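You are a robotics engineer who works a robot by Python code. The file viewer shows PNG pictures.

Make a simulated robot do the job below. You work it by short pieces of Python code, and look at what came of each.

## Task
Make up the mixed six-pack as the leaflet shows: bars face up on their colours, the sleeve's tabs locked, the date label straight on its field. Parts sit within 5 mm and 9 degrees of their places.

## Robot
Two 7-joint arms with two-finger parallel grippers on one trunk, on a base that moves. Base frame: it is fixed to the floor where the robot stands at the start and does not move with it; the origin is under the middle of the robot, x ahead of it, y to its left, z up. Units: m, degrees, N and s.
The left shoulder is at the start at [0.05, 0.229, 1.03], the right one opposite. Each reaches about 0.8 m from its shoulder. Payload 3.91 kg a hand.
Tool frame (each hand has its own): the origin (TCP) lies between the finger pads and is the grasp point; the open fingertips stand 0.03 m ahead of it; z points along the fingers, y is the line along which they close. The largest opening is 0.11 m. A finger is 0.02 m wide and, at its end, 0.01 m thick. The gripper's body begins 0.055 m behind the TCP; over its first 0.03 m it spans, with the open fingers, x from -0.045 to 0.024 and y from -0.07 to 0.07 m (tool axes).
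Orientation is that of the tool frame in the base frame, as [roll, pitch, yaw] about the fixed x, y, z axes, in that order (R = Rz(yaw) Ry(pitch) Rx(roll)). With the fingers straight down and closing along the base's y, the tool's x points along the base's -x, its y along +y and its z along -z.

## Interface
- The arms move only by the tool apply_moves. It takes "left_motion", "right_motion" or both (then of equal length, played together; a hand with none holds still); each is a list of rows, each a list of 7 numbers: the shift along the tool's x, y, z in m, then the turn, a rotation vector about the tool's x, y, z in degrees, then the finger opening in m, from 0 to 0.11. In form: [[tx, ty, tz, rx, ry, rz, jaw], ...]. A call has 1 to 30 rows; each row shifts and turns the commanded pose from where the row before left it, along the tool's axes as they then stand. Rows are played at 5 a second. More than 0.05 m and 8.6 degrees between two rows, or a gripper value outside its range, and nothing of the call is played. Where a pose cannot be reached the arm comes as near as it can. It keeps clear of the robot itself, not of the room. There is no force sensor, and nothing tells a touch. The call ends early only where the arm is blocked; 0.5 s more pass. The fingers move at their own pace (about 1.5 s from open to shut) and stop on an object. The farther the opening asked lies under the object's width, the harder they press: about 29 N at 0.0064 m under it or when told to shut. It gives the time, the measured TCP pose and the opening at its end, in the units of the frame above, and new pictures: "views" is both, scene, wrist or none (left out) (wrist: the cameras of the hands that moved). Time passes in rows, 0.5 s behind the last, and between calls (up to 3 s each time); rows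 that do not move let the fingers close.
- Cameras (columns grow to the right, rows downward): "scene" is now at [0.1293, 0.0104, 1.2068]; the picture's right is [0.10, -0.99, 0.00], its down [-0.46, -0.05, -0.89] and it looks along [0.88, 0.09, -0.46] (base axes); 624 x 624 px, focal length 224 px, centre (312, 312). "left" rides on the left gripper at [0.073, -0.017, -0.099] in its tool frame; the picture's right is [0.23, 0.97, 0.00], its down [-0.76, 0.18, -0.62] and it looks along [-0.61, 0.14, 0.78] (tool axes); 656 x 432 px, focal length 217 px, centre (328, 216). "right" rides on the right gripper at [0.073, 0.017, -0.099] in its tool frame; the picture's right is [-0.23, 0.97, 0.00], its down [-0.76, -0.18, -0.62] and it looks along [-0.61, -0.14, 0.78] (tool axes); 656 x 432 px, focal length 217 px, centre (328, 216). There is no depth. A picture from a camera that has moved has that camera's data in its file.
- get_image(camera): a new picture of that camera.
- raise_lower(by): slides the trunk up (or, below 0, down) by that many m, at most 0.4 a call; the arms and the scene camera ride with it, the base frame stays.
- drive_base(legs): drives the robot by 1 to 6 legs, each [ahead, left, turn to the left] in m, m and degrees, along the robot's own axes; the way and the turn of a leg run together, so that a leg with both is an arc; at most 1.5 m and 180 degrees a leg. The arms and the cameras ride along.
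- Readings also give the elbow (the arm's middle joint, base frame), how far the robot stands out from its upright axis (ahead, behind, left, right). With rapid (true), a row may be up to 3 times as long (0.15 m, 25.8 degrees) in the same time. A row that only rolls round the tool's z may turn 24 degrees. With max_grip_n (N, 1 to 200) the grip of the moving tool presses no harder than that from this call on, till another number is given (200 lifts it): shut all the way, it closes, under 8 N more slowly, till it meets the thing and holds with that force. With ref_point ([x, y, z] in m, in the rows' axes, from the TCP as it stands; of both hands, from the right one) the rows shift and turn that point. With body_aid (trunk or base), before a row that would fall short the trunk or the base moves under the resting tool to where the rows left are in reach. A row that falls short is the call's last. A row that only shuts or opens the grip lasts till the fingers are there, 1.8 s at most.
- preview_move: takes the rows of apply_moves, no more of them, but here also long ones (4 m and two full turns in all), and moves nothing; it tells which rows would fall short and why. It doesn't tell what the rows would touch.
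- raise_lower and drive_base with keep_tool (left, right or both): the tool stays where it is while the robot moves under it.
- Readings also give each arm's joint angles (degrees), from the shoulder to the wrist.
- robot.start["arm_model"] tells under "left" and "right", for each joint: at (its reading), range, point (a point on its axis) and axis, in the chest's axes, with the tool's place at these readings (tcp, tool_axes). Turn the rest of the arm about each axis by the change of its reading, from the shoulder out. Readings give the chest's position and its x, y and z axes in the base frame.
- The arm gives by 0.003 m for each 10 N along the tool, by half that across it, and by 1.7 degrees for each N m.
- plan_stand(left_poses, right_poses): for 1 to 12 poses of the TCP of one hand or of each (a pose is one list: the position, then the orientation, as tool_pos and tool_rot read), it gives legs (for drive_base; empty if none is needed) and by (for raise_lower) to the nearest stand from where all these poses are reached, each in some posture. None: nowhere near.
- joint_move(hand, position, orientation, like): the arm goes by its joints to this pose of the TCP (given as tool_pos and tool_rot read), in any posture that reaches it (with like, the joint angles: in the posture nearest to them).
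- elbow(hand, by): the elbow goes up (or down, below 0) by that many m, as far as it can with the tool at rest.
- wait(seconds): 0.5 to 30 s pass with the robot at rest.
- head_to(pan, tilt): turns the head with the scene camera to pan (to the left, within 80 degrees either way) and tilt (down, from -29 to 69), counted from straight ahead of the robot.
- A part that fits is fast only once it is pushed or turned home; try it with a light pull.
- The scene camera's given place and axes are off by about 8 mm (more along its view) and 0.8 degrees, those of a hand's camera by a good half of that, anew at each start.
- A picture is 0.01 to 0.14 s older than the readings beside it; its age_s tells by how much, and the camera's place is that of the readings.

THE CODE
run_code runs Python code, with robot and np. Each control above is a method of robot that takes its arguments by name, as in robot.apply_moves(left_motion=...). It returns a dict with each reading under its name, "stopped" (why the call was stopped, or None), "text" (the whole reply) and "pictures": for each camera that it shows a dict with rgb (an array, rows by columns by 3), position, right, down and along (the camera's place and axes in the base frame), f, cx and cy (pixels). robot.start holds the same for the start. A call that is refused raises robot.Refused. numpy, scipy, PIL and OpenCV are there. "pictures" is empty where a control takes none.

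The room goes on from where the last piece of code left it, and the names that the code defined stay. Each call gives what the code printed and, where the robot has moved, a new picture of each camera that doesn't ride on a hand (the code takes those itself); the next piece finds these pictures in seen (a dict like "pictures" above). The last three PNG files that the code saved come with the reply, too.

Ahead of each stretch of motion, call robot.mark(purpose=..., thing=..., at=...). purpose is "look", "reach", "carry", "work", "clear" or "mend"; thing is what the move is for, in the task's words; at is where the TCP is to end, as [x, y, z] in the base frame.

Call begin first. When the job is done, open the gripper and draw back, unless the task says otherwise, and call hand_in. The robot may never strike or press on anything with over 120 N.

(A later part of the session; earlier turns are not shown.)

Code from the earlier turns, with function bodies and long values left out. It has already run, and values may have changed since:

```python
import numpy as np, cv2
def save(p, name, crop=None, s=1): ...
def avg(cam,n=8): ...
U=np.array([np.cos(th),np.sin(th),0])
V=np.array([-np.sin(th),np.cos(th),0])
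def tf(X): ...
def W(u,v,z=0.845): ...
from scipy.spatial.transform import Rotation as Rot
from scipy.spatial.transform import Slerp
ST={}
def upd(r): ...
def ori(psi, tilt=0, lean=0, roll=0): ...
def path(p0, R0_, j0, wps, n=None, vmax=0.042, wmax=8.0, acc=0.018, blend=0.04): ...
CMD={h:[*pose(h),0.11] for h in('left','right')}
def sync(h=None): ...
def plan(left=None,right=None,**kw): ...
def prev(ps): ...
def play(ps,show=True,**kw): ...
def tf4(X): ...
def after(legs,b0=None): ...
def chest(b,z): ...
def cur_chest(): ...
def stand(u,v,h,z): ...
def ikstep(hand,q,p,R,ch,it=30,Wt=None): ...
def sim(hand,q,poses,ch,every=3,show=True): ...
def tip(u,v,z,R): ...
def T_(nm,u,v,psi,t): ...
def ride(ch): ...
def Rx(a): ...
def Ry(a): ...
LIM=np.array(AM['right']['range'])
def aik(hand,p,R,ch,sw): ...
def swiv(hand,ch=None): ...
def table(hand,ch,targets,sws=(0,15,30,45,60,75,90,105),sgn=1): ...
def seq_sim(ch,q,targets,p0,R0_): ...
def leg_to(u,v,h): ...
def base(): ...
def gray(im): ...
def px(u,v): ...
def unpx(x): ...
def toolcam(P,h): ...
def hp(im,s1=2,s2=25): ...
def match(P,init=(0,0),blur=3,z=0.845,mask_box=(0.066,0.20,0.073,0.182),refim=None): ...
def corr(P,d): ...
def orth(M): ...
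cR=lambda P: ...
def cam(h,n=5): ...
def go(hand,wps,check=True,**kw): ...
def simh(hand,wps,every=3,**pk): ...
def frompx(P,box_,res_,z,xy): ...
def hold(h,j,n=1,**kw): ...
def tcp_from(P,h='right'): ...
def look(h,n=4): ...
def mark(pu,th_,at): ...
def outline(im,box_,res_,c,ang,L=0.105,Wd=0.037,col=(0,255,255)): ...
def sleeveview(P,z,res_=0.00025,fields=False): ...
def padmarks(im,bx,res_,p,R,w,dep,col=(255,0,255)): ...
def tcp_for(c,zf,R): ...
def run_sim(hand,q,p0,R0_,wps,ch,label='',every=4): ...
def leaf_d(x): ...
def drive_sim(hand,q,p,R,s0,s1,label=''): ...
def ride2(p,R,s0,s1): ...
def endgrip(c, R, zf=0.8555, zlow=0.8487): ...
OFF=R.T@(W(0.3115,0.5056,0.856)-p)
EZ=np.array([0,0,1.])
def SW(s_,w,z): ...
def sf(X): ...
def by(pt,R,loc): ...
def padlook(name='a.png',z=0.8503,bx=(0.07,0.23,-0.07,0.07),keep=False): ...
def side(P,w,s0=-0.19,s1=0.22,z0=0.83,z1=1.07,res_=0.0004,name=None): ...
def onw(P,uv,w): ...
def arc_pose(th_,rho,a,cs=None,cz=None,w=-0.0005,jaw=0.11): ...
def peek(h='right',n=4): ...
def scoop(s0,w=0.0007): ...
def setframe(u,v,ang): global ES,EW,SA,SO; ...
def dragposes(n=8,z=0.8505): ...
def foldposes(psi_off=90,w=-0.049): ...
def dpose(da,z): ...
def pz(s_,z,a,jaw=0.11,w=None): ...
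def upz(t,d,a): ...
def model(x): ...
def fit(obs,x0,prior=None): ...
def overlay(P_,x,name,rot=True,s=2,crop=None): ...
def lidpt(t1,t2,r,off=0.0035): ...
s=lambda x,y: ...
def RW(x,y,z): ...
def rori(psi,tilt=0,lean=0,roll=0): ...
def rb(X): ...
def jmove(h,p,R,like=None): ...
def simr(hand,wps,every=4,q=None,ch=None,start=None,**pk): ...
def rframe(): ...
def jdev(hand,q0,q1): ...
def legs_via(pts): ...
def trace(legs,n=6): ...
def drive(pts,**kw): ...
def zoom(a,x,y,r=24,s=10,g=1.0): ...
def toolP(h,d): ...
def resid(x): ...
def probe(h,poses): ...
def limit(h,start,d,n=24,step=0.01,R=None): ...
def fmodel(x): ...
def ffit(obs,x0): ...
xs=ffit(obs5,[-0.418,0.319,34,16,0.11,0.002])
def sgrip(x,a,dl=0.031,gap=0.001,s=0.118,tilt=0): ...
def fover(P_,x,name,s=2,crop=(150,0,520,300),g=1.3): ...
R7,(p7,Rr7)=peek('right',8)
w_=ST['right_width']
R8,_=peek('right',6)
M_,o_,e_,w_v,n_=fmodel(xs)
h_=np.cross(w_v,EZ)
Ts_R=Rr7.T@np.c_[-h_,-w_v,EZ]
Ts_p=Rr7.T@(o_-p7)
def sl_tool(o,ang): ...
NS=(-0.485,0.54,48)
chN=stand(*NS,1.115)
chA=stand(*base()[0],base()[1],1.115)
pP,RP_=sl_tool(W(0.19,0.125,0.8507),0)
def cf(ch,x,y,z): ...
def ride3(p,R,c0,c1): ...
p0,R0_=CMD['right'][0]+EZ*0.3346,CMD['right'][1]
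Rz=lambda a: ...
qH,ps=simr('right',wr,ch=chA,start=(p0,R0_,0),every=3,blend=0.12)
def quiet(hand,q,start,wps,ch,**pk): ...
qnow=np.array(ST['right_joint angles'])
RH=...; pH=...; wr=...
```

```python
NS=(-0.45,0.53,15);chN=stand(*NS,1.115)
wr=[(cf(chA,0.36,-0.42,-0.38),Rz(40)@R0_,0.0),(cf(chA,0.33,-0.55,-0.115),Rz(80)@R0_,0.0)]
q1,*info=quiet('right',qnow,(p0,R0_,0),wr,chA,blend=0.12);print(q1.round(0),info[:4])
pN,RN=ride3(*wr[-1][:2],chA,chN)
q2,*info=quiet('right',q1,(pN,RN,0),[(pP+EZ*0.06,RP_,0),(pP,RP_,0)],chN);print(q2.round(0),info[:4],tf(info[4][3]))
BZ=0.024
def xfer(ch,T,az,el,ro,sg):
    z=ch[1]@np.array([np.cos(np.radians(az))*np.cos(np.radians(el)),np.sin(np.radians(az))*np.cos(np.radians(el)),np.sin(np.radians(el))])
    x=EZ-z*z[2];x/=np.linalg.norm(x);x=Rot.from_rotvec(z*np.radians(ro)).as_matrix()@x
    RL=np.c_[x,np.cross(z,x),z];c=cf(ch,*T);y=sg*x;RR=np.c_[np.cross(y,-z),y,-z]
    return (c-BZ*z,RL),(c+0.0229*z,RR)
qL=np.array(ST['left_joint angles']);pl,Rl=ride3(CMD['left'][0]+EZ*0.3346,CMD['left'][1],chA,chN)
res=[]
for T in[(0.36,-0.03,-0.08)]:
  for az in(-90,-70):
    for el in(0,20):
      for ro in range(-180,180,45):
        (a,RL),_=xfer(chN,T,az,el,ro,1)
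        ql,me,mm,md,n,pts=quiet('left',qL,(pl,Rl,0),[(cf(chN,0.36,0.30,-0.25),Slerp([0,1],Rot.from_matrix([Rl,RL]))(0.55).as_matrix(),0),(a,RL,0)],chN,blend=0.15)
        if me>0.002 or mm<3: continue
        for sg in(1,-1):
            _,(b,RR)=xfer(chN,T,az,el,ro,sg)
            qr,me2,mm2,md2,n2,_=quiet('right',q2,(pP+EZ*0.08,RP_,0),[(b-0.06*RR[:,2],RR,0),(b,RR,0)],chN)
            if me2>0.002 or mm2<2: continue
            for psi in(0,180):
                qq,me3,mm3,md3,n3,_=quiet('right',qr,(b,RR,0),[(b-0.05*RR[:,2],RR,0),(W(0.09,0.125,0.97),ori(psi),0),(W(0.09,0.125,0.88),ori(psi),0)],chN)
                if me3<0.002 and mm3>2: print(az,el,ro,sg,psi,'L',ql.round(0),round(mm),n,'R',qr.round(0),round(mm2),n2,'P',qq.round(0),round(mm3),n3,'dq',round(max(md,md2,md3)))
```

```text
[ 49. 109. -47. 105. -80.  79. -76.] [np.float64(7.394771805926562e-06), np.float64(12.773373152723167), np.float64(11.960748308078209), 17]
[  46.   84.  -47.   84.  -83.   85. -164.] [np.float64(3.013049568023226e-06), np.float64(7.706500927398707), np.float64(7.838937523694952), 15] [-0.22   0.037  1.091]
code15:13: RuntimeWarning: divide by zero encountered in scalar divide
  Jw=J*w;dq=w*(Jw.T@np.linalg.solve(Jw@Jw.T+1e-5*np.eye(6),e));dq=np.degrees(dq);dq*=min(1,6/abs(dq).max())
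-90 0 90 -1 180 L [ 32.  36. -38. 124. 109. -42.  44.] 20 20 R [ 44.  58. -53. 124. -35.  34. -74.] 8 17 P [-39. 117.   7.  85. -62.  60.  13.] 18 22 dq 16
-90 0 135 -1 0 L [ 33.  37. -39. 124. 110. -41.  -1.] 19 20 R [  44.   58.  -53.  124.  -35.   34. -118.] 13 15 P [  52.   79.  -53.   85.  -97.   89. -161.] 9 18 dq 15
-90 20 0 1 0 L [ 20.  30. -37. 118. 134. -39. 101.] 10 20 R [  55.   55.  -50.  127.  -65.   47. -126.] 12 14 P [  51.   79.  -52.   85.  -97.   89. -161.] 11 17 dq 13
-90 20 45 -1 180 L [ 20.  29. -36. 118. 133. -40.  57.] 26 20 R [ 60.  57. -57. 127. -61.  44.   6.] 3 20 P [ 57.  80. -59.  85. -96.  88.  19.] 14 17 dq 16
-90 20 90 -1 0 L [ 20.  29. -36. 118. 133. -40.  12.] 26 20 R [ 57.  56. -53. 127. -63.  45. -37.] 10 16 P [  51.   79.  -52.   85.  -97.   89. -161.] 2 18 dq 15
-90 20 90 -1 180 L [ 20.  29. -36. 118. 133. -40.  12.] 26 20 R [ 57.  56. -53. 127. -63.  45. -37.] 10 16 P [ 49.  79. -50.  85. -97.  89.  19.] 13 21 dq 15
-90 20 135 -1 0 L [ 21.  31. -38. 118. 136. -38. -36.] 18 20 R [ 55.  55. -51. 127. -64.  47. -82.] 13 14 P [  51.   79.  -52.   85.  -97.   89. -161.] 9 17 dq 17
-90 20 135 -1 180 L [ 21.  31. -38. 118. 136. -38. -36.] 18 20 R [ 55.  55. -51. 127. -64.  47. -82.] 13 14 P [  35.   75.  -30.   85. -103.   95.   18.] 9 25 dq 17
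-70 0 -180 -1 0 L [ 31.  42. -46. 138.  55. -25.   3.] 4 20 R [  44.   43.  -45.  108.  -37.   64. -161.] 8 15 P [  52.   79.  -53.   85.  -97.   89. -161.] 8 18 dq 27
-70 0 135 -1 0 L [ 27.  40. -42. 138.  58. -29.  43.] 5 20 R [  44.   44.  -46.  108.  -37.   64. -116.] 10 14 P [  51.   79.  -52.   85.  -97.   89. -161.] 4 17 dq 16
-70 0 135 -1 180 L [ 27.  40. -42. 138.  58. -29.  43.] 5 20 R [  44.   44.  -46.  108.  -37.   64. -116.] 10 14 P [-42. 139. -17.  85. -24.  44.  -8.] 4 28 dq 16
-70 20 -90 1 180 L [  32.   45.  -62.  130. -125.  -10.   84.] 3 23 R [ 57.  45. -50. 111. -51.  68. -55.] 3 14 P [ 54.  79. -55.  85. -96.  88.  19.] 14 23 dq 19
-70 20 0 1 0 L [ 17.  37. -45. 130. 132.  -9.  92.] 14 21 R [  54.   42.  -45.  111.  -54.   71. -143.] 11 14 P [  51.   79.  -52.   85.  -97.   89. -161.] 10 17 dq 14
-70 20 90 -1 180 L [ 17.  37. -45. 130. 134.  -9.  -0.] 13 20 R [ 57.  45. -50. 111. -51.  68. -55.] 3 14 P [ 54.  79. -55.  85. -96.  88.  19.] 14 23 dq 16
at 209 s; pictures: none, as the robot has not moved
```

```python
mark('mend','sleeve: carry it back to the table',pP)
r=upd(robot.raise_lower(by=0.334));sync();print(r['stopped'],'short' in r['text'],ST['chest position'])
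chA=cur_chest();R0_=CMD['right'][1];Rl=CMD['left'][1]
XF=((0.36,-0.03,-0.08),-90,20,120,-1)
(a,RL),_=xfer(chA,*XF)
wl=[(cf(chA,0.36,0.30,-0.25),Slerp([0,1],Rot.from_matrix([Rl,RL]))(0.55).as_matrix(),0),(a,RL,0)]
wr=[(cf(chA,0.36,-0.42,-0.38),Rz(40)@R0_,0.0),(cf(chA,0.33,-0.55,-0.115),Rz(80)@R0_,0.0)]
simr('left',wl,every=0,blend=0.12);simr('right',wr,every=0,blend=0.12)
ps=plan(left=wl,right=wr,blend=0.12);t=prev(ps)['text']
if 'every row' in t:
    play(ps)
    R9,_=peek('right',4);save(R9,'r.png',s=1.3);Lq,_=peek('left',4);save(Lq,'l.png',s=1.3)
```

```text
None False [-0.2662, 0.2871, 1.1133]
maxerr 0.0000 limmargin 23 rows 20
maxerr 0.0000 limmargin 13 rows 17
every row is in reach
left at [-0.4147  0.768   1.0256] err mm [-0.5 -3.2  0.5] deg 0.2 w 0.0364 elbow [-0.792  0.971  0.86 ] [20.0, 29.7, -36.6, 117.6, 133.7, -39.3, -19.2] t 218.5
right at [-0.133   0.3051  1.0004] err mm [ 0.3 -0.9  2.1] deg 0.1 w 0.1075 elbow [-0.425  0.134  1.186] [47.5, 109.3, -46.2, 105.0, -79.5, 78.4, -75.9] t 218.5
at 218 s; pictures: scene, r.png, l.png
```

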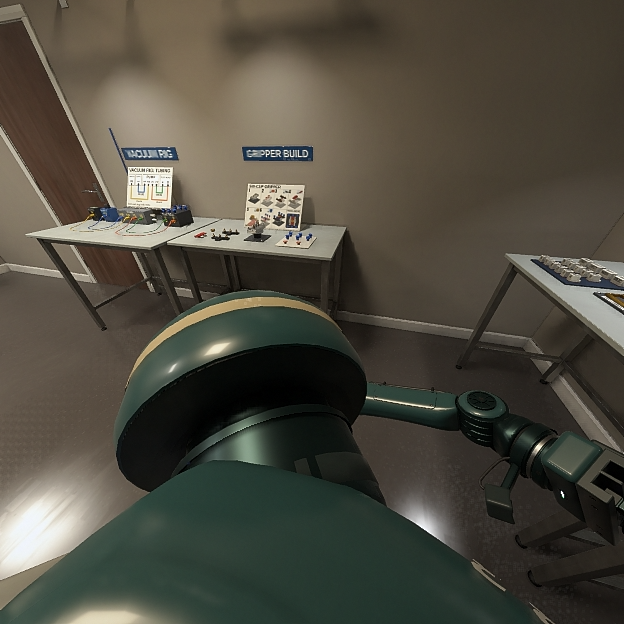

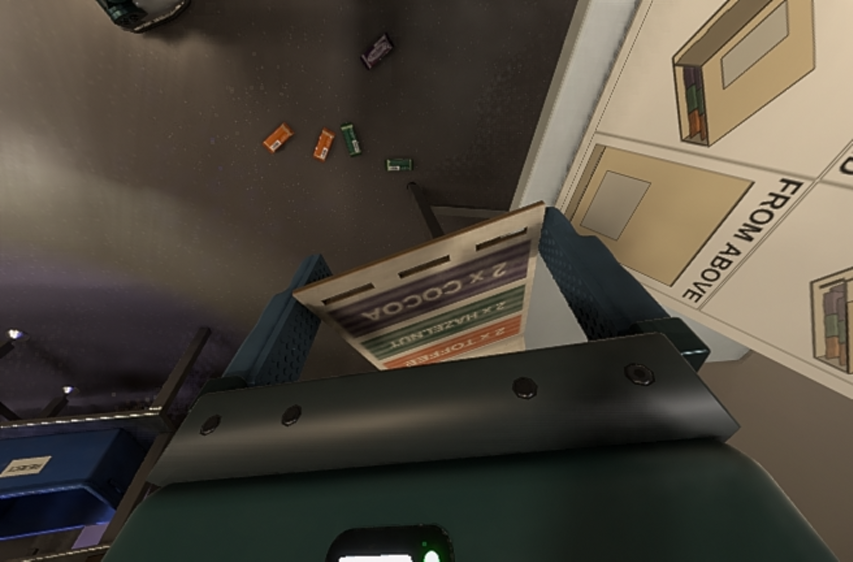

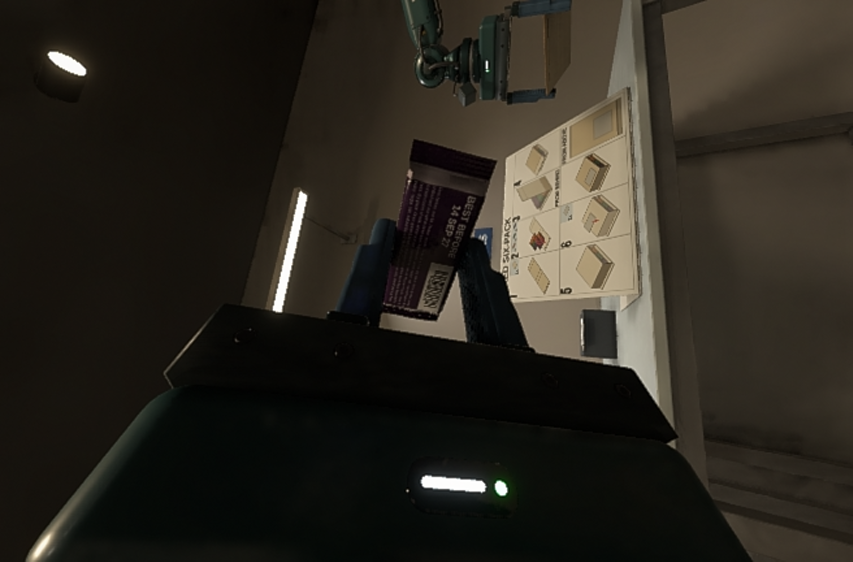

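```python
LEAF_R=R9
upd(robot.head_to(pan=-30,tilt=35))
route=[NS];trace(legs_via(route))
drive(route)
Sx=avg('scene',4);save(Sx,'s.png',s=1.6)
R9,_=peek('right',4);save(R9,'r.png',s=1.3)
wr=[(pP+EZ*0.07,RP_,0),(pP+EZ*0.012,RP_,0,0.02)]
simr('right',wr,every=3);prev(plan(right=wr));
```

```text
[-0.667  0.571] 31 | [-0.623  0.568] 28 | [-0.579  0.562] 25 | [-0.535  0.553] 21 | [-0.492  0.543] 18 | [-0.45  0.53] 15 | 
None (array([-0.45 ,  0.536]), 14.9) t 222.8 [0.407, 0.295, 0.443, 0.595]
0 [ 0.333 -0.55  -0.117] [ 48. 109. -46. 104. -79.  78. -79.] e 0.0000 elb [-0.   -0.53  0.07] dq 3
3 [ 0.352 -0.545 -0.126] [  48.  103.  -46.  100.  -78.   80. -101.] e 0.0000 elb [ 0.02 -0.53  0.05] dq 8
6 [ 0.373 -0.54  -0.137] [  48.   96.  -44.   94.  -79.   85. -124.] e 0.0000 elb [ 0.04 -0.54  0.02] dq 8
9 [ 0.394 -0.535 -0.147] [  50.   88.  -41.   87.  -82.   93. -147.] e 0.0000 elb [ 0.08 -0.54 -0.  ] dq 8
12 [ 0.408 -0.532 -0.167] [  50.   82.  -41.   83.  -85.   96. -163.] e 0.0000 elb [ 0.1  -0.53 -0.02] dq 2
15 [ 0.408 -0.532 -0.212] [  45.   83.  -44.   82.  -85.   88. -165.] e 0.0000 elb [ 0.1  -0.53 -0.03] dq 2
maxerr 0.0000 limmargin 7 rows 16
every row is in reach
at 223 s; pictures: scene, s.png, r.png
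```

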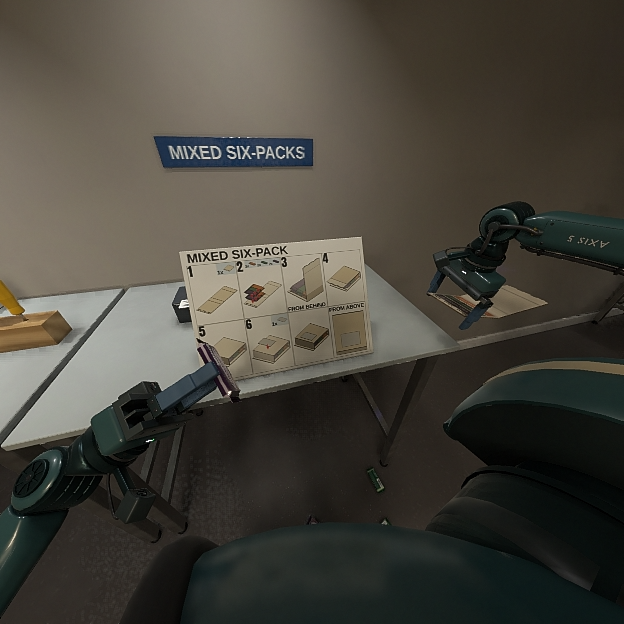

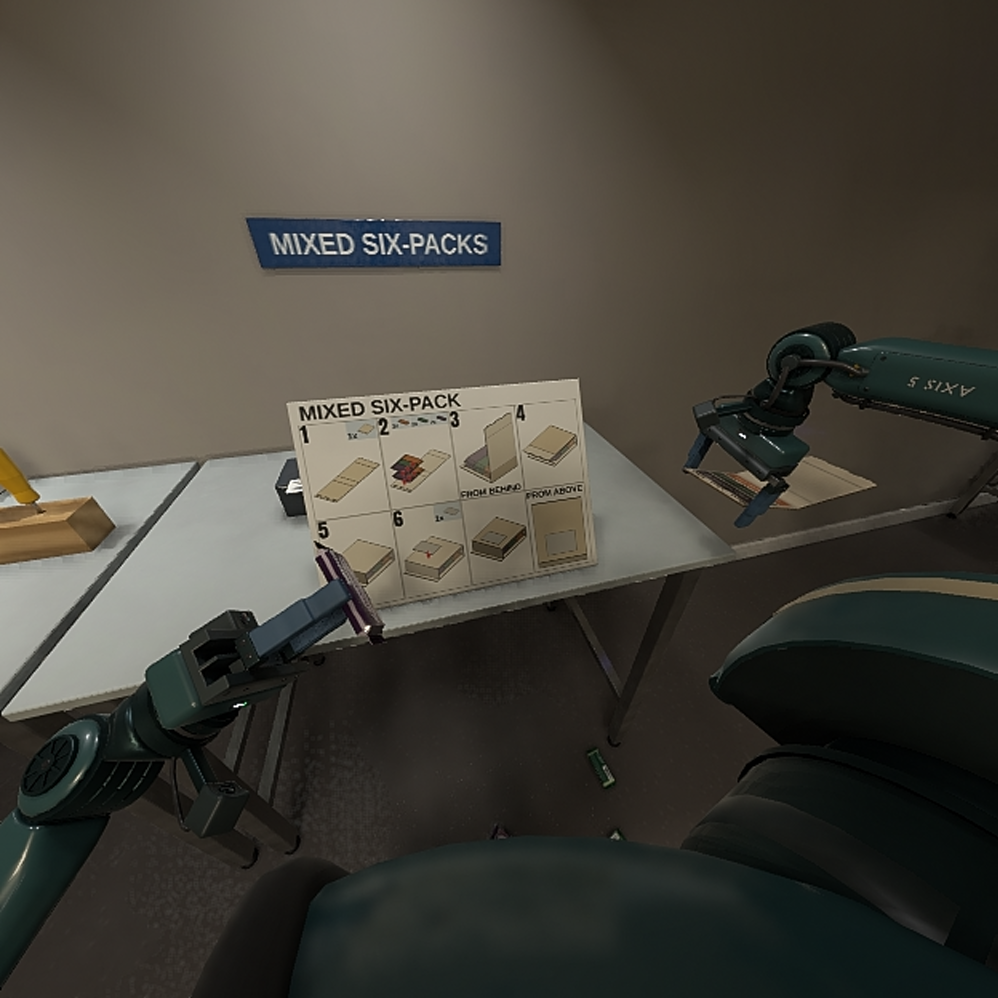

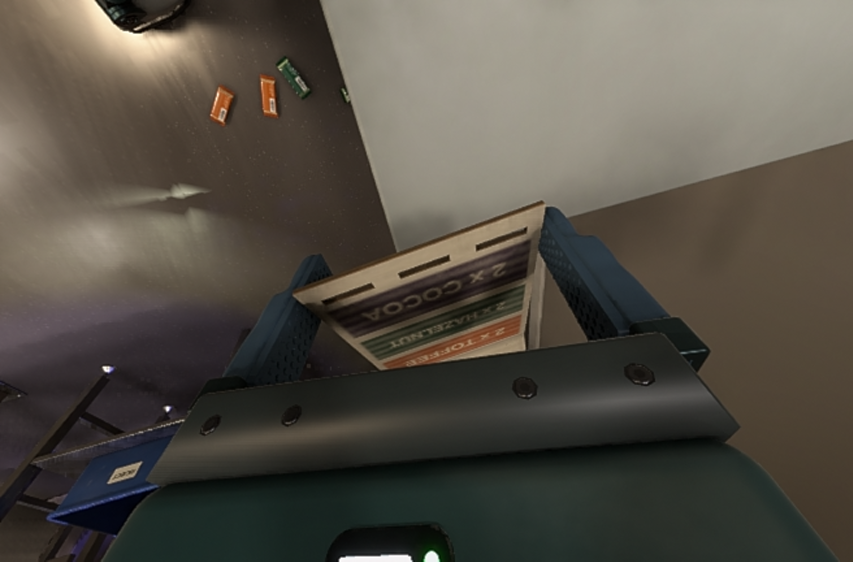

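```python
wr=[(pP+EZ*0.07,RP_,0),(pP+EZ*0.012,RP_,0,0.02),(pP+EZ*0.0015,RP_,0,0.008)]
go('right',wr)
hold('right',0.11)
xt=np.array([0.19,0.125,180,xs[3],0.110,0.8507])
R10_,(p10,Rr10)=peek('right',6);fover(R10_,xt,'r.png',s=3);print(tf4(p10))
```

```text
right at [0.0774 0.1242 0.8921] err mm [ 0.1  1.1 -0.5] deg 0.52 w 0.1075 elbow [-0.221  0.04   1.084] [42.1, 82.4, -42.3, 82.4, -84.8, 86.1, -164.7] t 226.6
right at [0.0773 0.1241 0.8921] err mm [-0.   1.  -0.5] deg 0.52 w 0.1101 elbow [-0.221  0.04   1.084] [42.1, 82.4, -42.3, 82.5, -84.7, 86.1, -164.7] t 227.2
[0.0776 0.1231 0.8917]
at 227 s; pictures: scene, r.png
```

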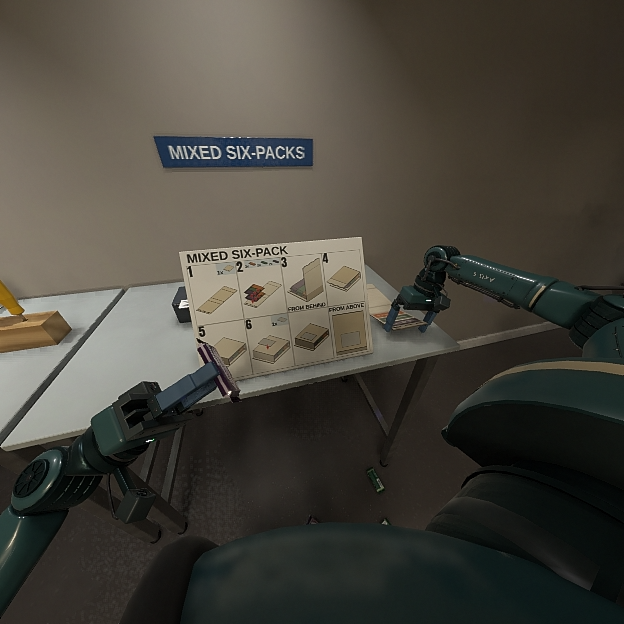

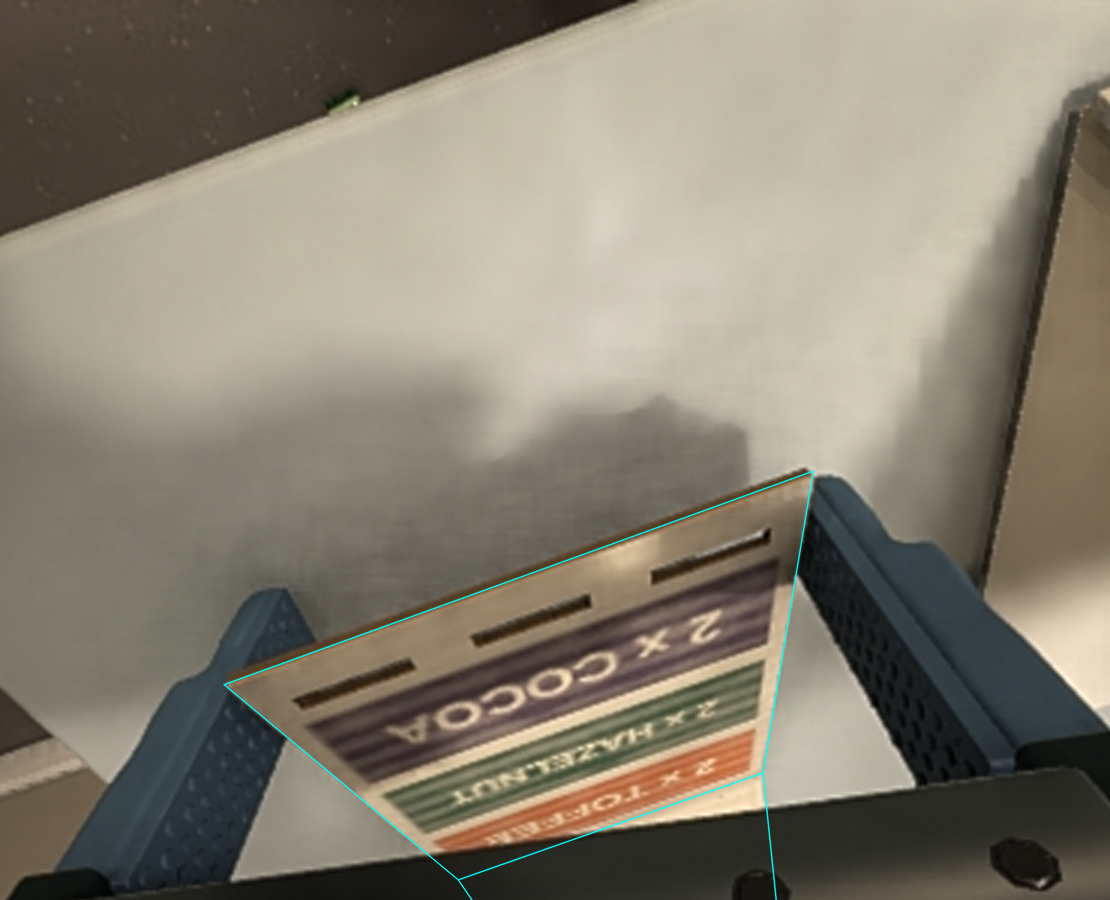

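```python
def trect(P,pR,z,x0=-0.07,x1=0.07,y0=-0.07,y1=0.07,res=0.0002,g=1.5):
    p,R=pR;xs_=np.arange(x0,x1,res);ys=np.arange(y1,y0,-res);xx,yy=np.meshgrid(xs_,ys)
    X=p+xx[...,None]*R[:,0]+yy[...,None]*R[:,1]+z*R[:,2];d=X-P['position'];zz=d@P['along']
    mx=(P['cx']+P['f']*(d@P['right'])/zz-0.5).astype(np.float32);my=(P['cy']+P['f']*(d@P['down'])/zz-0.5).astype(np.float32)
    im=cv2.remap((np.asarray(P['rgb'])*g).astype(np.float32),mx,my,cv2.INTER_CUBIC).clip(0,255).astype(np.uint8)
    for k in range(int(np.ceil(x0*100)),int(x1*100)+1):
        x=int(round((k/100-x0)/res));cv2.line(im,(x,0),(x,8),(255,255,0),1);cv2.putText(im,'%d'%(k*10),(x-10,22),0,0.4,(255,255,0),1)
    for k in range(int(np.ceil(y0*100)),int(y1*100)+1):
        y=int(round((y1-k/100)/res));cv2.line(im,(0,y),(8,y),(255,255,0),1);cv2.putText(im,'%d'%(k*10),(10,y+4),0,0.4,(255,255,0),1)
    return im,(x0,x1,y0,y1)
Lq,pRL=peek('left',6)
im,bx=trect(Lq,pRL,0.024,y0=-0.035,y1=0.035,g=3);outline(im,bx,0.0002,(0,0),0,0.1035);save(im,'z.png')
def opposite(pRL,off=(0,0,0.024),sg=-1,back=0):
    p,RL=pRL;c=p+RL@np.array(off);z=-RL[:,2];y=sg*RL[:,0];return c-(0.0229+back)*z,np.c_[np.cross(y,z),y,z]
b,RR=opposite(pRL,back=0.045)
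Rm=sgrip(xt,18)[1];sl=Slerp([0,1],Rot.from_matrix([Rm,RR]))
wr=[(*sgrip(xt,15,0.029,0.002,s=0.128),0.11,0.012),(*sgrip(xt,17,0.022,0.004,s=0.168),0.11,0.02),(W(-0.07,0.22,1.03),sl(0.4).as_matrix(),0.11),(b-0.05*RR[:,2],RR,0.11),(b,RR,0.11)]
q,ps=simr('right',wr,every=3);prev(plan(right=wr))
q=ST['right_joint angles']
for p,R,_ in ps[::3]:
    q,e,pts=ikstep('right',q,p,R,cur_chest());print(tf(p),'cam',tf(p+R@[0.09,0.017,-0.1]),'wrist',tf(pts[5]),'leaf %.2f'%min(leaf_d(tf4(p+R@np.array(k))) for k in([0.09,0.017,-0.1],[0,0.065,0.03],[0,-0.065,0.03],[0,0.09,-0.1],[0,-0.09,-0.1])))
```

```text
0 [ 0.403 -0.532 -0.219] [  41.   84.  -42.   83.  -82.   85. -165.] e 0.0000 elb [ 0.09 -0.54 -0.02] dq 3
3 [ 0.364 -0.523 -0.196] [  37.   96.  -45.   91.  -69.   78. -166.] e 0.0000 elb [ 0.05 -0.54  0.02] dq 4
6 [ 0.318 -0.449 -0.128] [  40.  105.  -44.  103.  -50.   84. -152.] e 0.0000 elb [ 0.02 -0.53  0.06] dq 7
9 [ 0.303 -0.352 -0.077] [  42.  106.  -40.  114.  -35.   82. -132.] e 0.0000 elb [ 0.01 -0.53  0.06] dq 8
12 [ 0.333 -0.235 -0.059] [  41.   87.  -31.  121.  -35.   70. -103.] e 0.0000 elb [ 0.08 -0.54 -0.01] dq 10
15 [ 0.357 -0.126 -0.051] [ 47.  67. -38. 125. -49.  55. -78.] e 0.0000 elb [ 0.16 -0.51 -0.08] dq 6
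17 [ 0.357 -0.095 -0.062] [ 49.  62. -42. 127. -56.  52. -73.] e 0.0000 elb [ 0.18 -0.5  -0.09] dq 2
maxerr 0.0000 limmargin 6 rows 18
every row is in reach
[0.073 0.122 0.896] cam [-0.017  0.122  0.998] wrist [0.07  0.079 1.081] leaf 0.06
[0.032 0.121 0.92 ] cam [-0.058  0.116  1.021] wrist [0.028 0.067 1.102] leaf 0.06
[-0.031  0.18   0.987] cam [-0.101  0.165  1.101] wrist [-0.01   0.092  1.153] leaf 0.11
[-0.07   0.27   1.038] cam [-0.118  0.238  1.16 ] wrist [-0.03   0.146  1.176] leaf 0.17
[-0.07   0.391  1.056] cam [-0.098  0.338  1.178] wrist [-0.023  0.236  1.156] leaf 0.17
[-0.075  0.503  1.064] cam [-0.088  0.433  1.18 ] wrist [-0.03   0.33   1.129] leaf 0.16
at 227 s; pictures: scene, z.png
```

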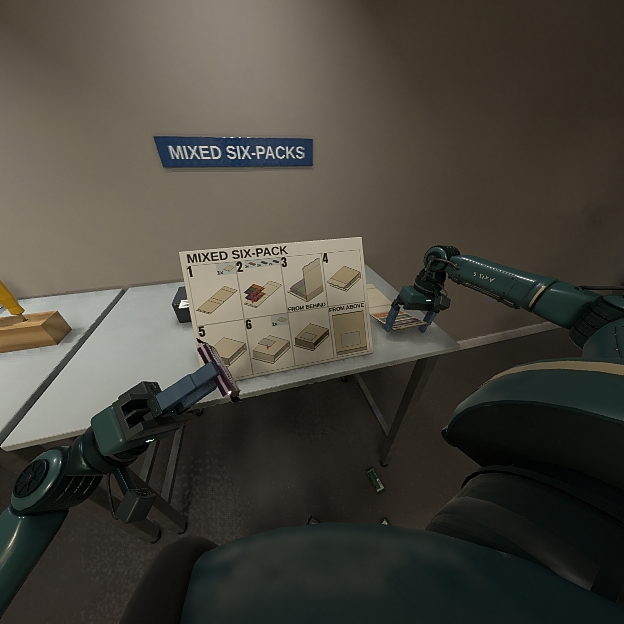

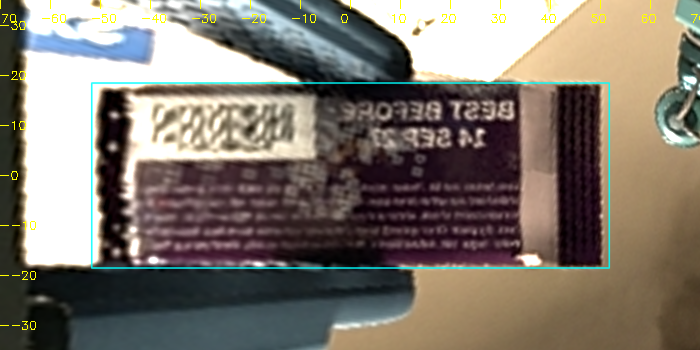

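```python
mark('mend','cocoa bar: take it over from its face side',b)
go('right',wr)
Rq=look('right',6);pRR=(CMD['right'][0],CMD['right'][1]);Lq,pRL=peek('left',6)
save(Rq,'r.png',s=1.6)
im,bx=trect(Rq,pRL,0.0255,y0=-0.035,y1=0.035,g=2.5);outline(im,bx,0.0002,(0,0),0,0.1035)
im2,bx=trect(Lq,pRL,0.0255,y0=-0.035,y1=0.035,g=3);outline(im2,bx,0.0002,(0,0),0,0.1035);save(np.vstack([im,im2]),'z.png')
```

```text
right at [-0.0826  0.5315  1.0542] err mm [-0.1 -0.7  0.8] deg 0.15 w 0.1101 elbow [-0.155  0.098  1.03 ] [51.0, 63.1, -44.3, 126.6, -54.4, 50.5, -74.1] t 231.3
at 231 s; pictures: scene, r.png, z.png
```

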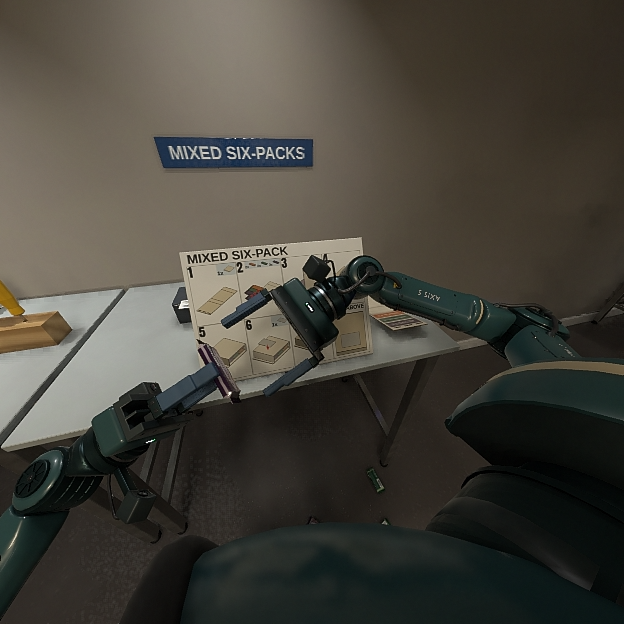

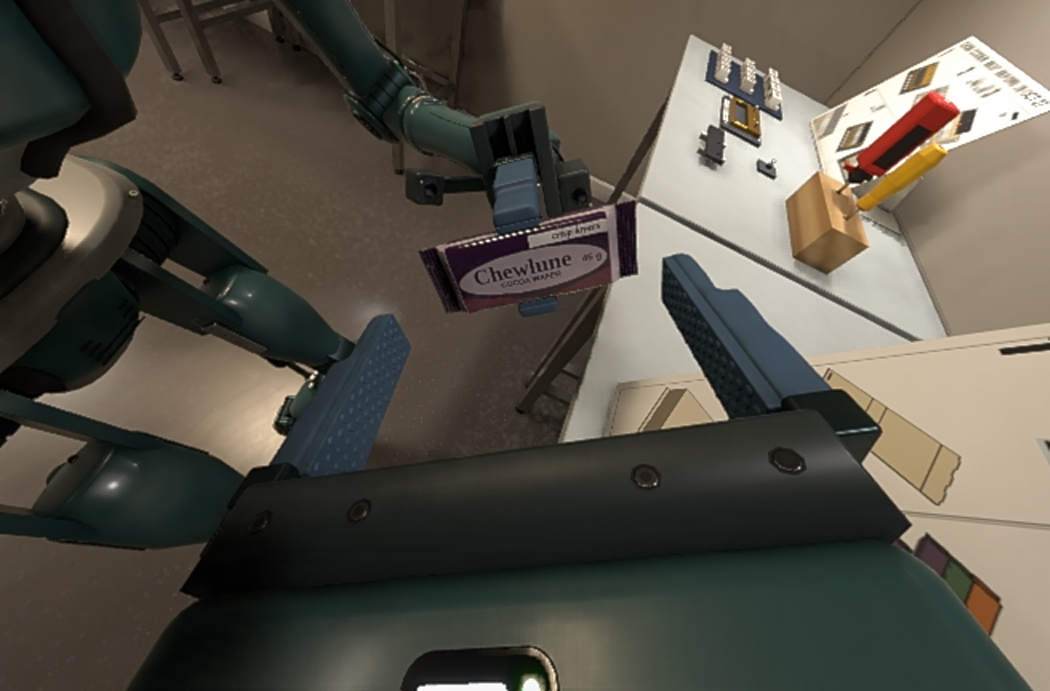

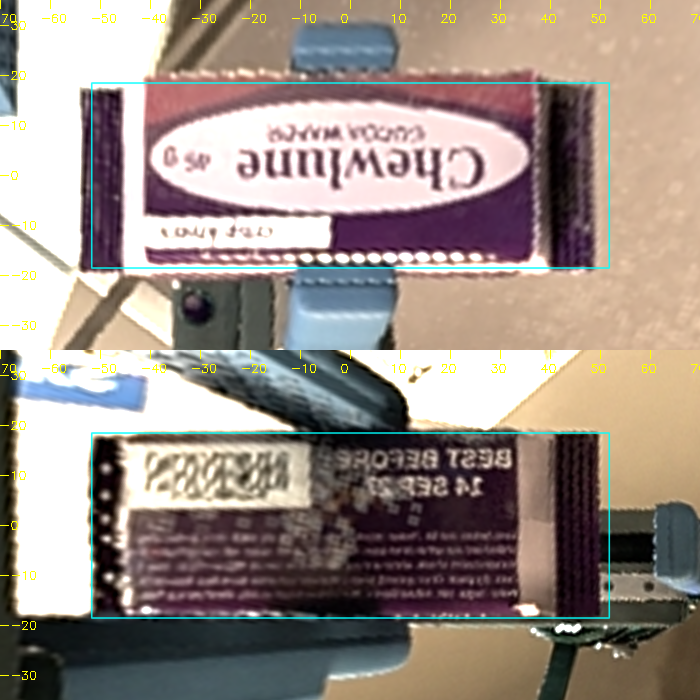

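```python
b,RR=opposite(pRL,off=(-0.0023,-0.0005,0.0255))
go('right',[(b,RR,0.11,0.015)])
Rq,pRR=peek('right',6)
im,bx=trect(Rq,pRR,0.0229,x0=-0.04,x1=0.04,g=2);outline(im,bx,0.0002,(0,0),90,0.1035);save(im,'z.png')
```

```text
right at [-0.0908  0.5762  1.0411] err mm [0.6 3.5 1. ] deg 0.2 w 0.1101 elbow [-0.129  0.128  1.017] [53.9, 55.6, -50.4, 126.8, -64.7, 46.6, -66.7] t 232.5
at 233 s; pictures: scene, z.png
```

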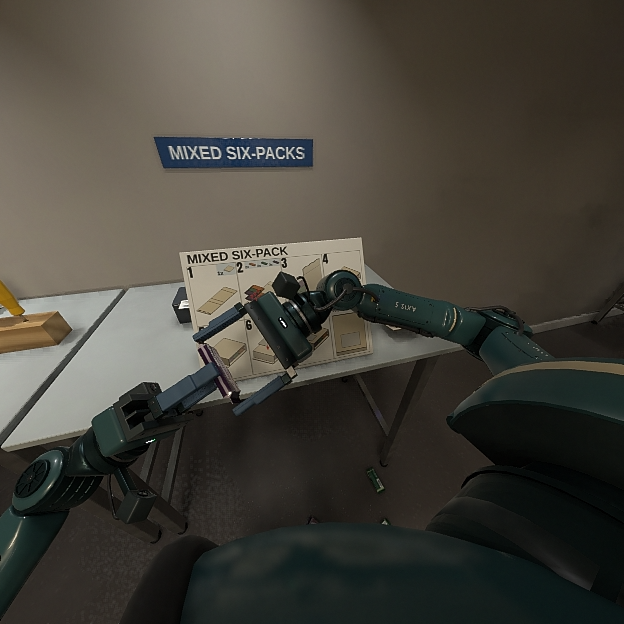

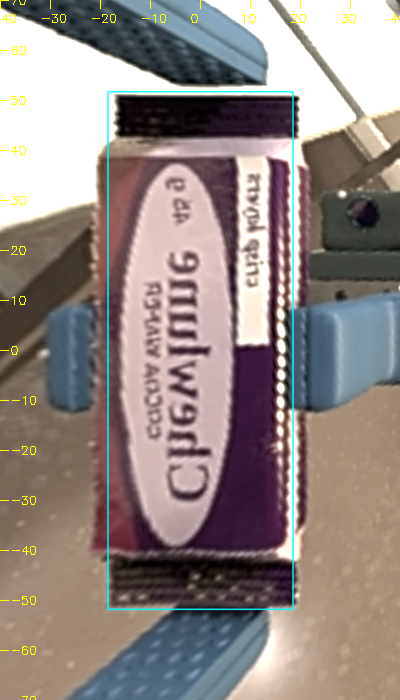

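```python
hold('right',0.0,max_grip_n=8)
if 0.100<ST['right_width']<0.1042:
    hold('left',0.06)
Rq,pRR=peek('right',6)
im,bx=trect(Rq,pRR,0.0229,x0=-0.04,x1=0.04,g=2);outline(im,bx,0.0002,(0,0),90,0.1035);save(im,'z.png');print(OFF)
```

```text
right at [-0.0905  0.5762  1.0413] err mm [0.9 3.4 1.2] deg 0.11 w 0.1035 elbow [-0.126  0.129  1.013] [53.9, 55.6, -50.4, 126.8, -64.8, 46.5, -66.7] t 233.5
left at [-0.1041  0.6166  1.0253] err mm [ 0.4 -0.1  0. ] deg 0.2 w 0.0595 elbow [-0.393  0.935  0.864] [19.9, 29.8, -36.5, 117.4, 133.8, -39.5, -19.4] t 234.3
[-6.15001126e-04 -7.69995453e-06  2.69742480e-02]
at 234 s; pictures: scene, z.png
```

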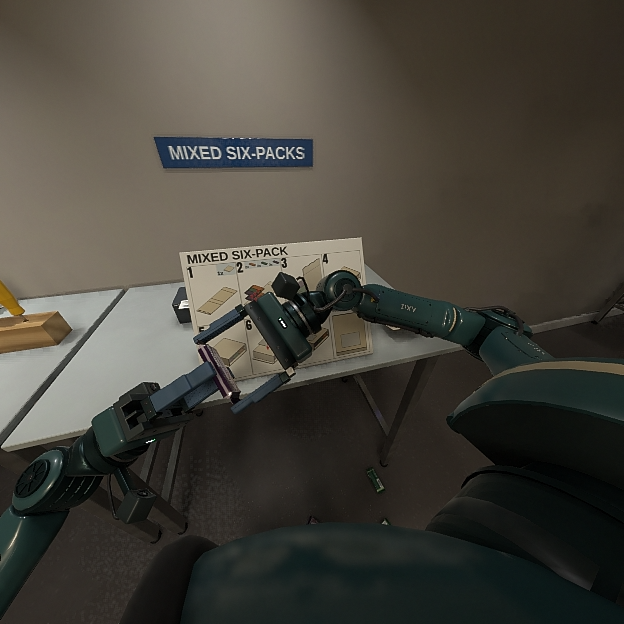

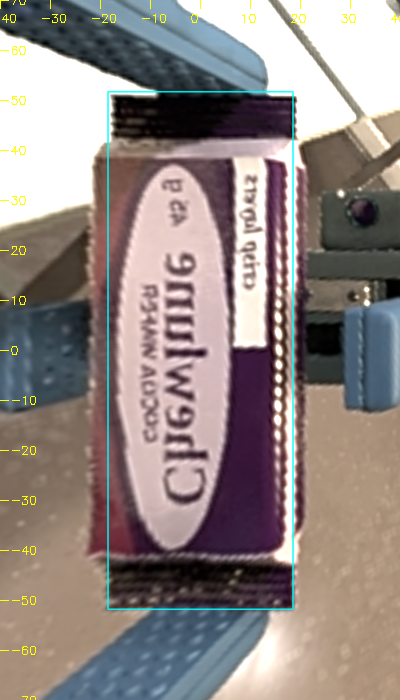

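```python
OFF=np.array([0.0003,0,0.0235])
def leafview(P,v0,v1,t0,t1,res=0.0003,g=1.2):
    a=W(0.03,0,0.85);d=W(0.195,0,1.113)-a;d/=np.linalg.norm(d)
    vs=np.arange(v1,v0,-res);ts=np.arange(t1,t0,-res);vv,tt=np.meshgrid(vs,ts);X=a+vv[...,None]*V+tt[...,None]*d;dd=X-P['position'];zz=dd@P['along']
    mx=(P['cx']+P['f']*(dd@P['right'])/zz-0.5).astype(np.float32);my=(P['cy']+P['f']*(dd@P['down'])/zz-0.5).astype(np.float32)
    return cv2.remap((np.asarray(P['rgb'])*g).astype(np.float32),mx,my,cv2.INTER_CUBIC).clip(0,255).astype(np.uint8)
Lq,_=peek('left',8)
save(leafview(Lq,0.24,0.69,0,0.32,res=0.0004),'a.png');save(leafview(LEAF_R,0.24,0.5,0,0.25,res=0.0003),'b.png')
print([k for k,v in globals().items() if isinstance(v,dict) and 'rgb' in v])
```

```text
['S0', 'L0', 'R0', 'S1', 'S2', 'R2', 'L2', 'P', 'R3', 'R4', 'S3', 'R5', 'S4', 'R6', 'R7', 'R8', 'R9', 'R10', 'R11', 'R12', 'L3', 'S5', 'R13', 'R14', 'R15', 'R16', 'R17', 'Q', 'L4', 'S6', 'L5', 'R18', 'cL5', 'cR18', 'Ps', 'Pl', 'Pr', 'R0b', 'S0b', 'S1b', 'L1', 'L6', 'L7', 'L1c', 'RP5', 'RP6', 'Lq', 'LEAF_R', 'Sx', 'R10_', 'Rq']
at 234 s; pictures: a.png, b.png
```

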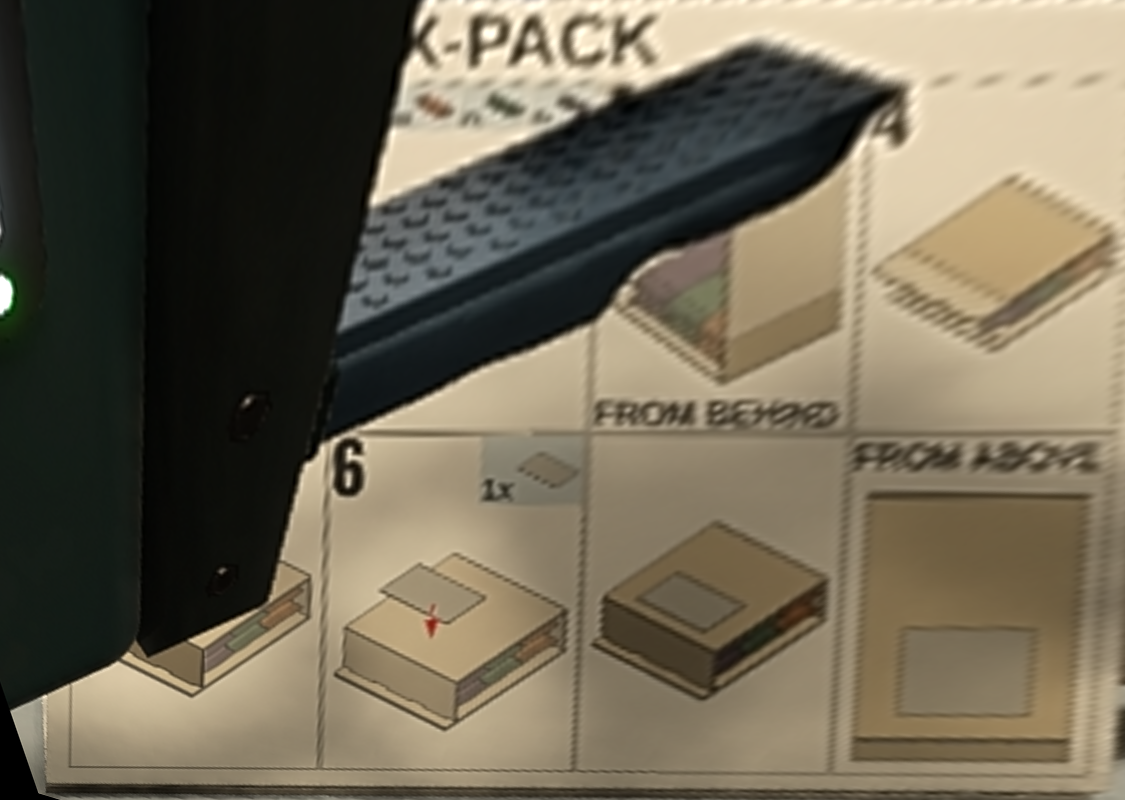

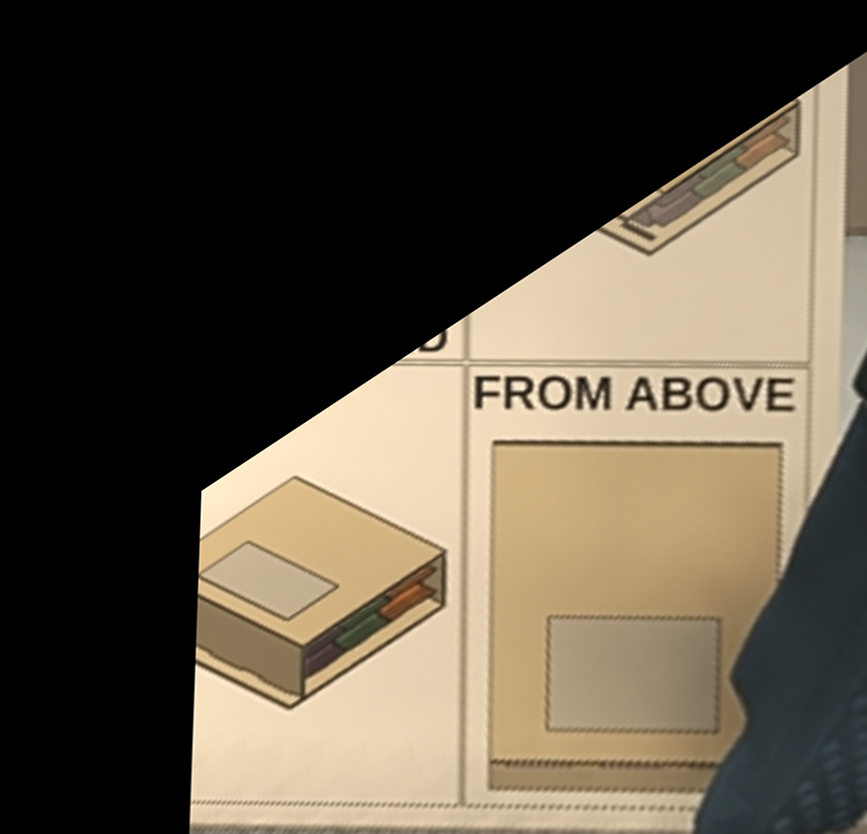

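```python
def clear(h,ps,ch=None,q=None,every=3):
    q=ST[h+'_joint angles'] if q is None else q;ch=ch or cur_chest();ml=9;mu=-9;mt=9
    for i,(p,R,_) in enumerate(ps):
        q,e,pts=ikstep(h,q,p,R,ch)
        K=[p+R@np.array(k) for k in([0.095,0.03,-0.1],[0.095,-0.03,-0.1],[0,0.065,0.03],[0,-0.065,0.03],[0,0.09,-0.1],[0,-0.09,-0.1],[-0.05,0,-0.1])]
        A_=[pts[3]+(pts[5]-pts[3])*t for t in np.linspace(0,1,6)]
        ml=min([ml]+[leaf_d(tf4(k)) for k in K]+[leaf_d(tf4(k))-0.05 for k in A_]);mu=max([mu]+[tf(k)[0] for k in K]+[tf(k)[0]+0.06 for k in A_])
        def td(x):
            u,v,z=tf4(x);return np.linalg.norm([max(-0.005-u,0),max(-v,0),max(z-0.848,0.76-z,0)])
        mt=min([mt]+[td(k) for k in K]+[td(k)-0.055 for k in A_]+[td(pts[1]+(pts[3]-pts[1])*t)-0.07 for t in np.linspace(0,1,6)])
    print('leaflet %.3f table %.3f max u %.3f'%(ml,mt,mu))
p,R,_=CMD['right'];RT=ori(180);c0=(0.19-0.099*np.cos(np.radians(16)),0.125)
hov=tcp_for(c0,0.915,RT);sl=Slerp([0,1],Rot.from_matrix([R,RT]))
wr=[(p-0.06*R[:,2],R,0),(W(-0.05,0.25,1.04),sl(0.45).as_matrix(),0),(hov+EZ*0.04,RT,0),(hov,RT,0)]
q,ps=simr('right',wr,every=3);clear('right',ps);prev(plan(right=wr));
```

```text
0 [ 0.359 -0.068 -0.07 ] [ 53.  58. -48. 127. -61.  48. -69.] e 0.0000 elb [ 0.2  -0.48 -0.1 ] dq 4
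3 [ 0.351 -0.165 -0.059] [ 45.  81. -38. 129. -44.  49. -74.] e 0.0000 elb [ 0.1  -0.53 -0.03] dq 10
6 [ 0.335 -0.262 -0.067] [ 42. 108. -43. 130. -26.  46. -78.] e 0.0000 elb [ 0.   -0.53  0.07] dq 8
9 [ 0.321 -0.357 -0.074] [ 41. 124. -49. 124. -23.  50. -72.] e 0.0000 elb [-0.04 -0.49  0.13] dq 4
12 [ 0.343 -0.414 -0.09 ] [ 24. 128. -40. 118. -27.  47. -53.] e 0.0000 elb [-0.01 -0.48  0.17] dq 7
15 [ 0.375 -0.461 -0.109] [  3. 134. -29. 108. -28.  45. -34.] e 0.0000 elb [ 0.06 -0.46  0.21] dq 7
18 [ 0.407 -0.508 -0.127] [-19. 141. -22.  93. -24.  50. -18.] e 0.0000 elb [ 0.14 -0.43  0.22] dq 7
21 [ 0.425 -0.534 -0.167] [-34. 143. -19.  83. -21.  53. -10.] e 0.0000 elb [ 0.2  -0.42  0.19] dq 3
22 [ 0.425 -0.534 -0.177] [-35. 142. -19.  83. -21.  51. -10.] e 0.0000 elb [ 0.21 -0.42  0.19] dq 1
maxerr 0.0000 limmargin 3 rows 23
leaflet 0.051 table 0.060 max u 0.190
every row is in reach
at 234 s; pictures: scene
```

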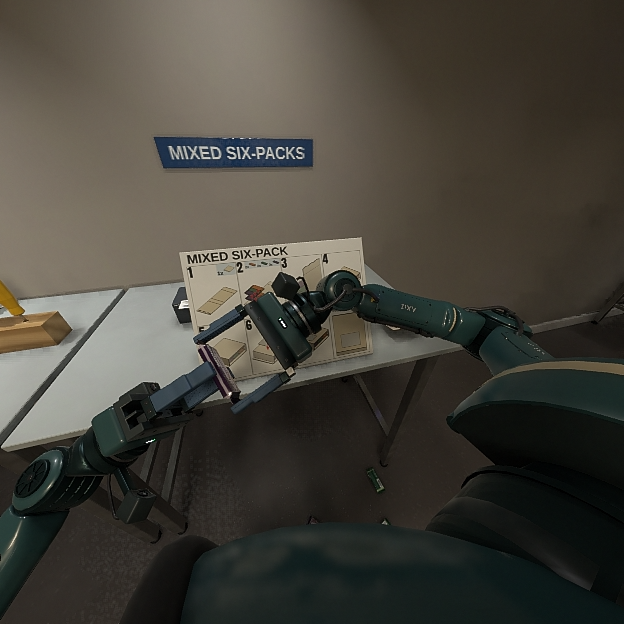

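```python
for mid in[(-0.05,0.25,1.04),(-0.01,0.24,1.03),(0.0,0.27,1.08),(-0.03,0.2,0.98)]:
    for f_ in(0.3,0.6,0.85):
        wr=[(p-0.05*R[:,2],R,0),(W(*mid),sl(f_).as_matrix(),0),(hov+EZ*0.04,RT,0),(hov,RT,0)]
        q,me,mm,md,n,pts=quiet('right',ST['right_joint angles'],CMD['right'],wr,cur_chest());print(mid,f_,q.round(0),round(mm),round(md),n,end=' ');clear('right',path(*CMD['right'],wr))
```

```text
(-0.05, 0.25, 1.04) 0.3 [-37. 145. -22.  83. -15.  50. -14.] 0 12 24 leaflet 0.051 table 0.060 max u 0.190
(-0.05, 0.25, 1.04) 0.6 [-32. 132.  -9.  83. -41.  57.   2.] 10 9 23 leaflet 0.051 table 0.060 max u 0.190
(-0.05, 0.25, 1.04) 0.85 [-34. 113.  16.  83. -68.  73.  14.] 6 25 25 leaflet 0.048 table 0.060 max u 0.190
(-0.01, 0.24, 1.03) 0.3 [-36. 144. -20.  83. -18.  51. -12.] 2 10 24 leaflet 0.049 table 0.060 max u 0.190
(-0.01, 0.24, 1.03) 0.6 [-31. 126.  -2.  83. -50.  62.   7.] 13 9 23 leaflet 0.047 table 0.060 max u 0.190
(-0.01, 0.24, 1.03) 0.85 [  45.   73.  -30.   83. -104.  105.   16.] 5 10 24 leaflet 0.045 table 0.060 max u 0.190
(0.0, 0.27, 1.08) 0.3 [-32. 134. -11.  83. -37.  56.  -1.] 12 9 24 leaflet 0.047 table 0.060 max u 0.190
(0.0, 0.27, 1.08) 0.6 [  42.   71.  -24.   83. -107.  107.   16.] 3 9 23 leaflet 0.046 table 0.060 max u 0.190
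(0.0, 0.27, 1.08) 0.85 [ 58.  77. -48.  83. -98.  99.  17.] 8 8 25 leaflet 0.044 table 0.060 max u 0.190
(-0.03, 0.2, 0.98) 0.3 [-37. 145. -22.  83. -15.  50. -14.] 0 11 25 leaflet 0.053 table 0.060 max u 0.190
(-0.03, 0.2, 0.98) 0.6 [-34. 139. -16.  83. -28.  53.  -6.] 7 9 23 leaflet 0.052 table 0.060 max u 0.190
(-0.03, 0.2, 0.98) 0.85 [-31. 120.   4.  83. -58.  66.  10.] 8 15 23 leaflet 0.050 table 0.060 max u 0.190
at 234 s; pictures: none, as the robot has not moved
```

```python
wr=[(p-0.05*R[:,2],R,0),(W(0.0,0.27,1.08),sl(0.85).as_matrix(),0),(hov+EZ*0.04,RT,0),(hov,RT,0)]
mark('mend','cocoa bar: onto its field',tcp_for((0.091,0.125),0.859,RT))
go('right',wr)
Rq=look('right',8);save(np.rot90(Rq['rgb'],2),'r.png',s=1.6);fover(Rq,xt,'z.png',s=3,g=1.0)
Sx=avg('scene',6);save(Sx,'s.png',crop=(330,220,500,380),s=5)
```

```text
right at [0.0929 0.1259 0.9366] err mm [-1.6  0.9 -1.9] deg 0.5 w 0.1035 elbow [-0.193  0.056  1.082] [57.0, 77.3, -47.6, 83.4, -97.9, 98.7, 17.6] t 239.9
at 240 s; pictures: scene, r.png, z.png, s.png
```

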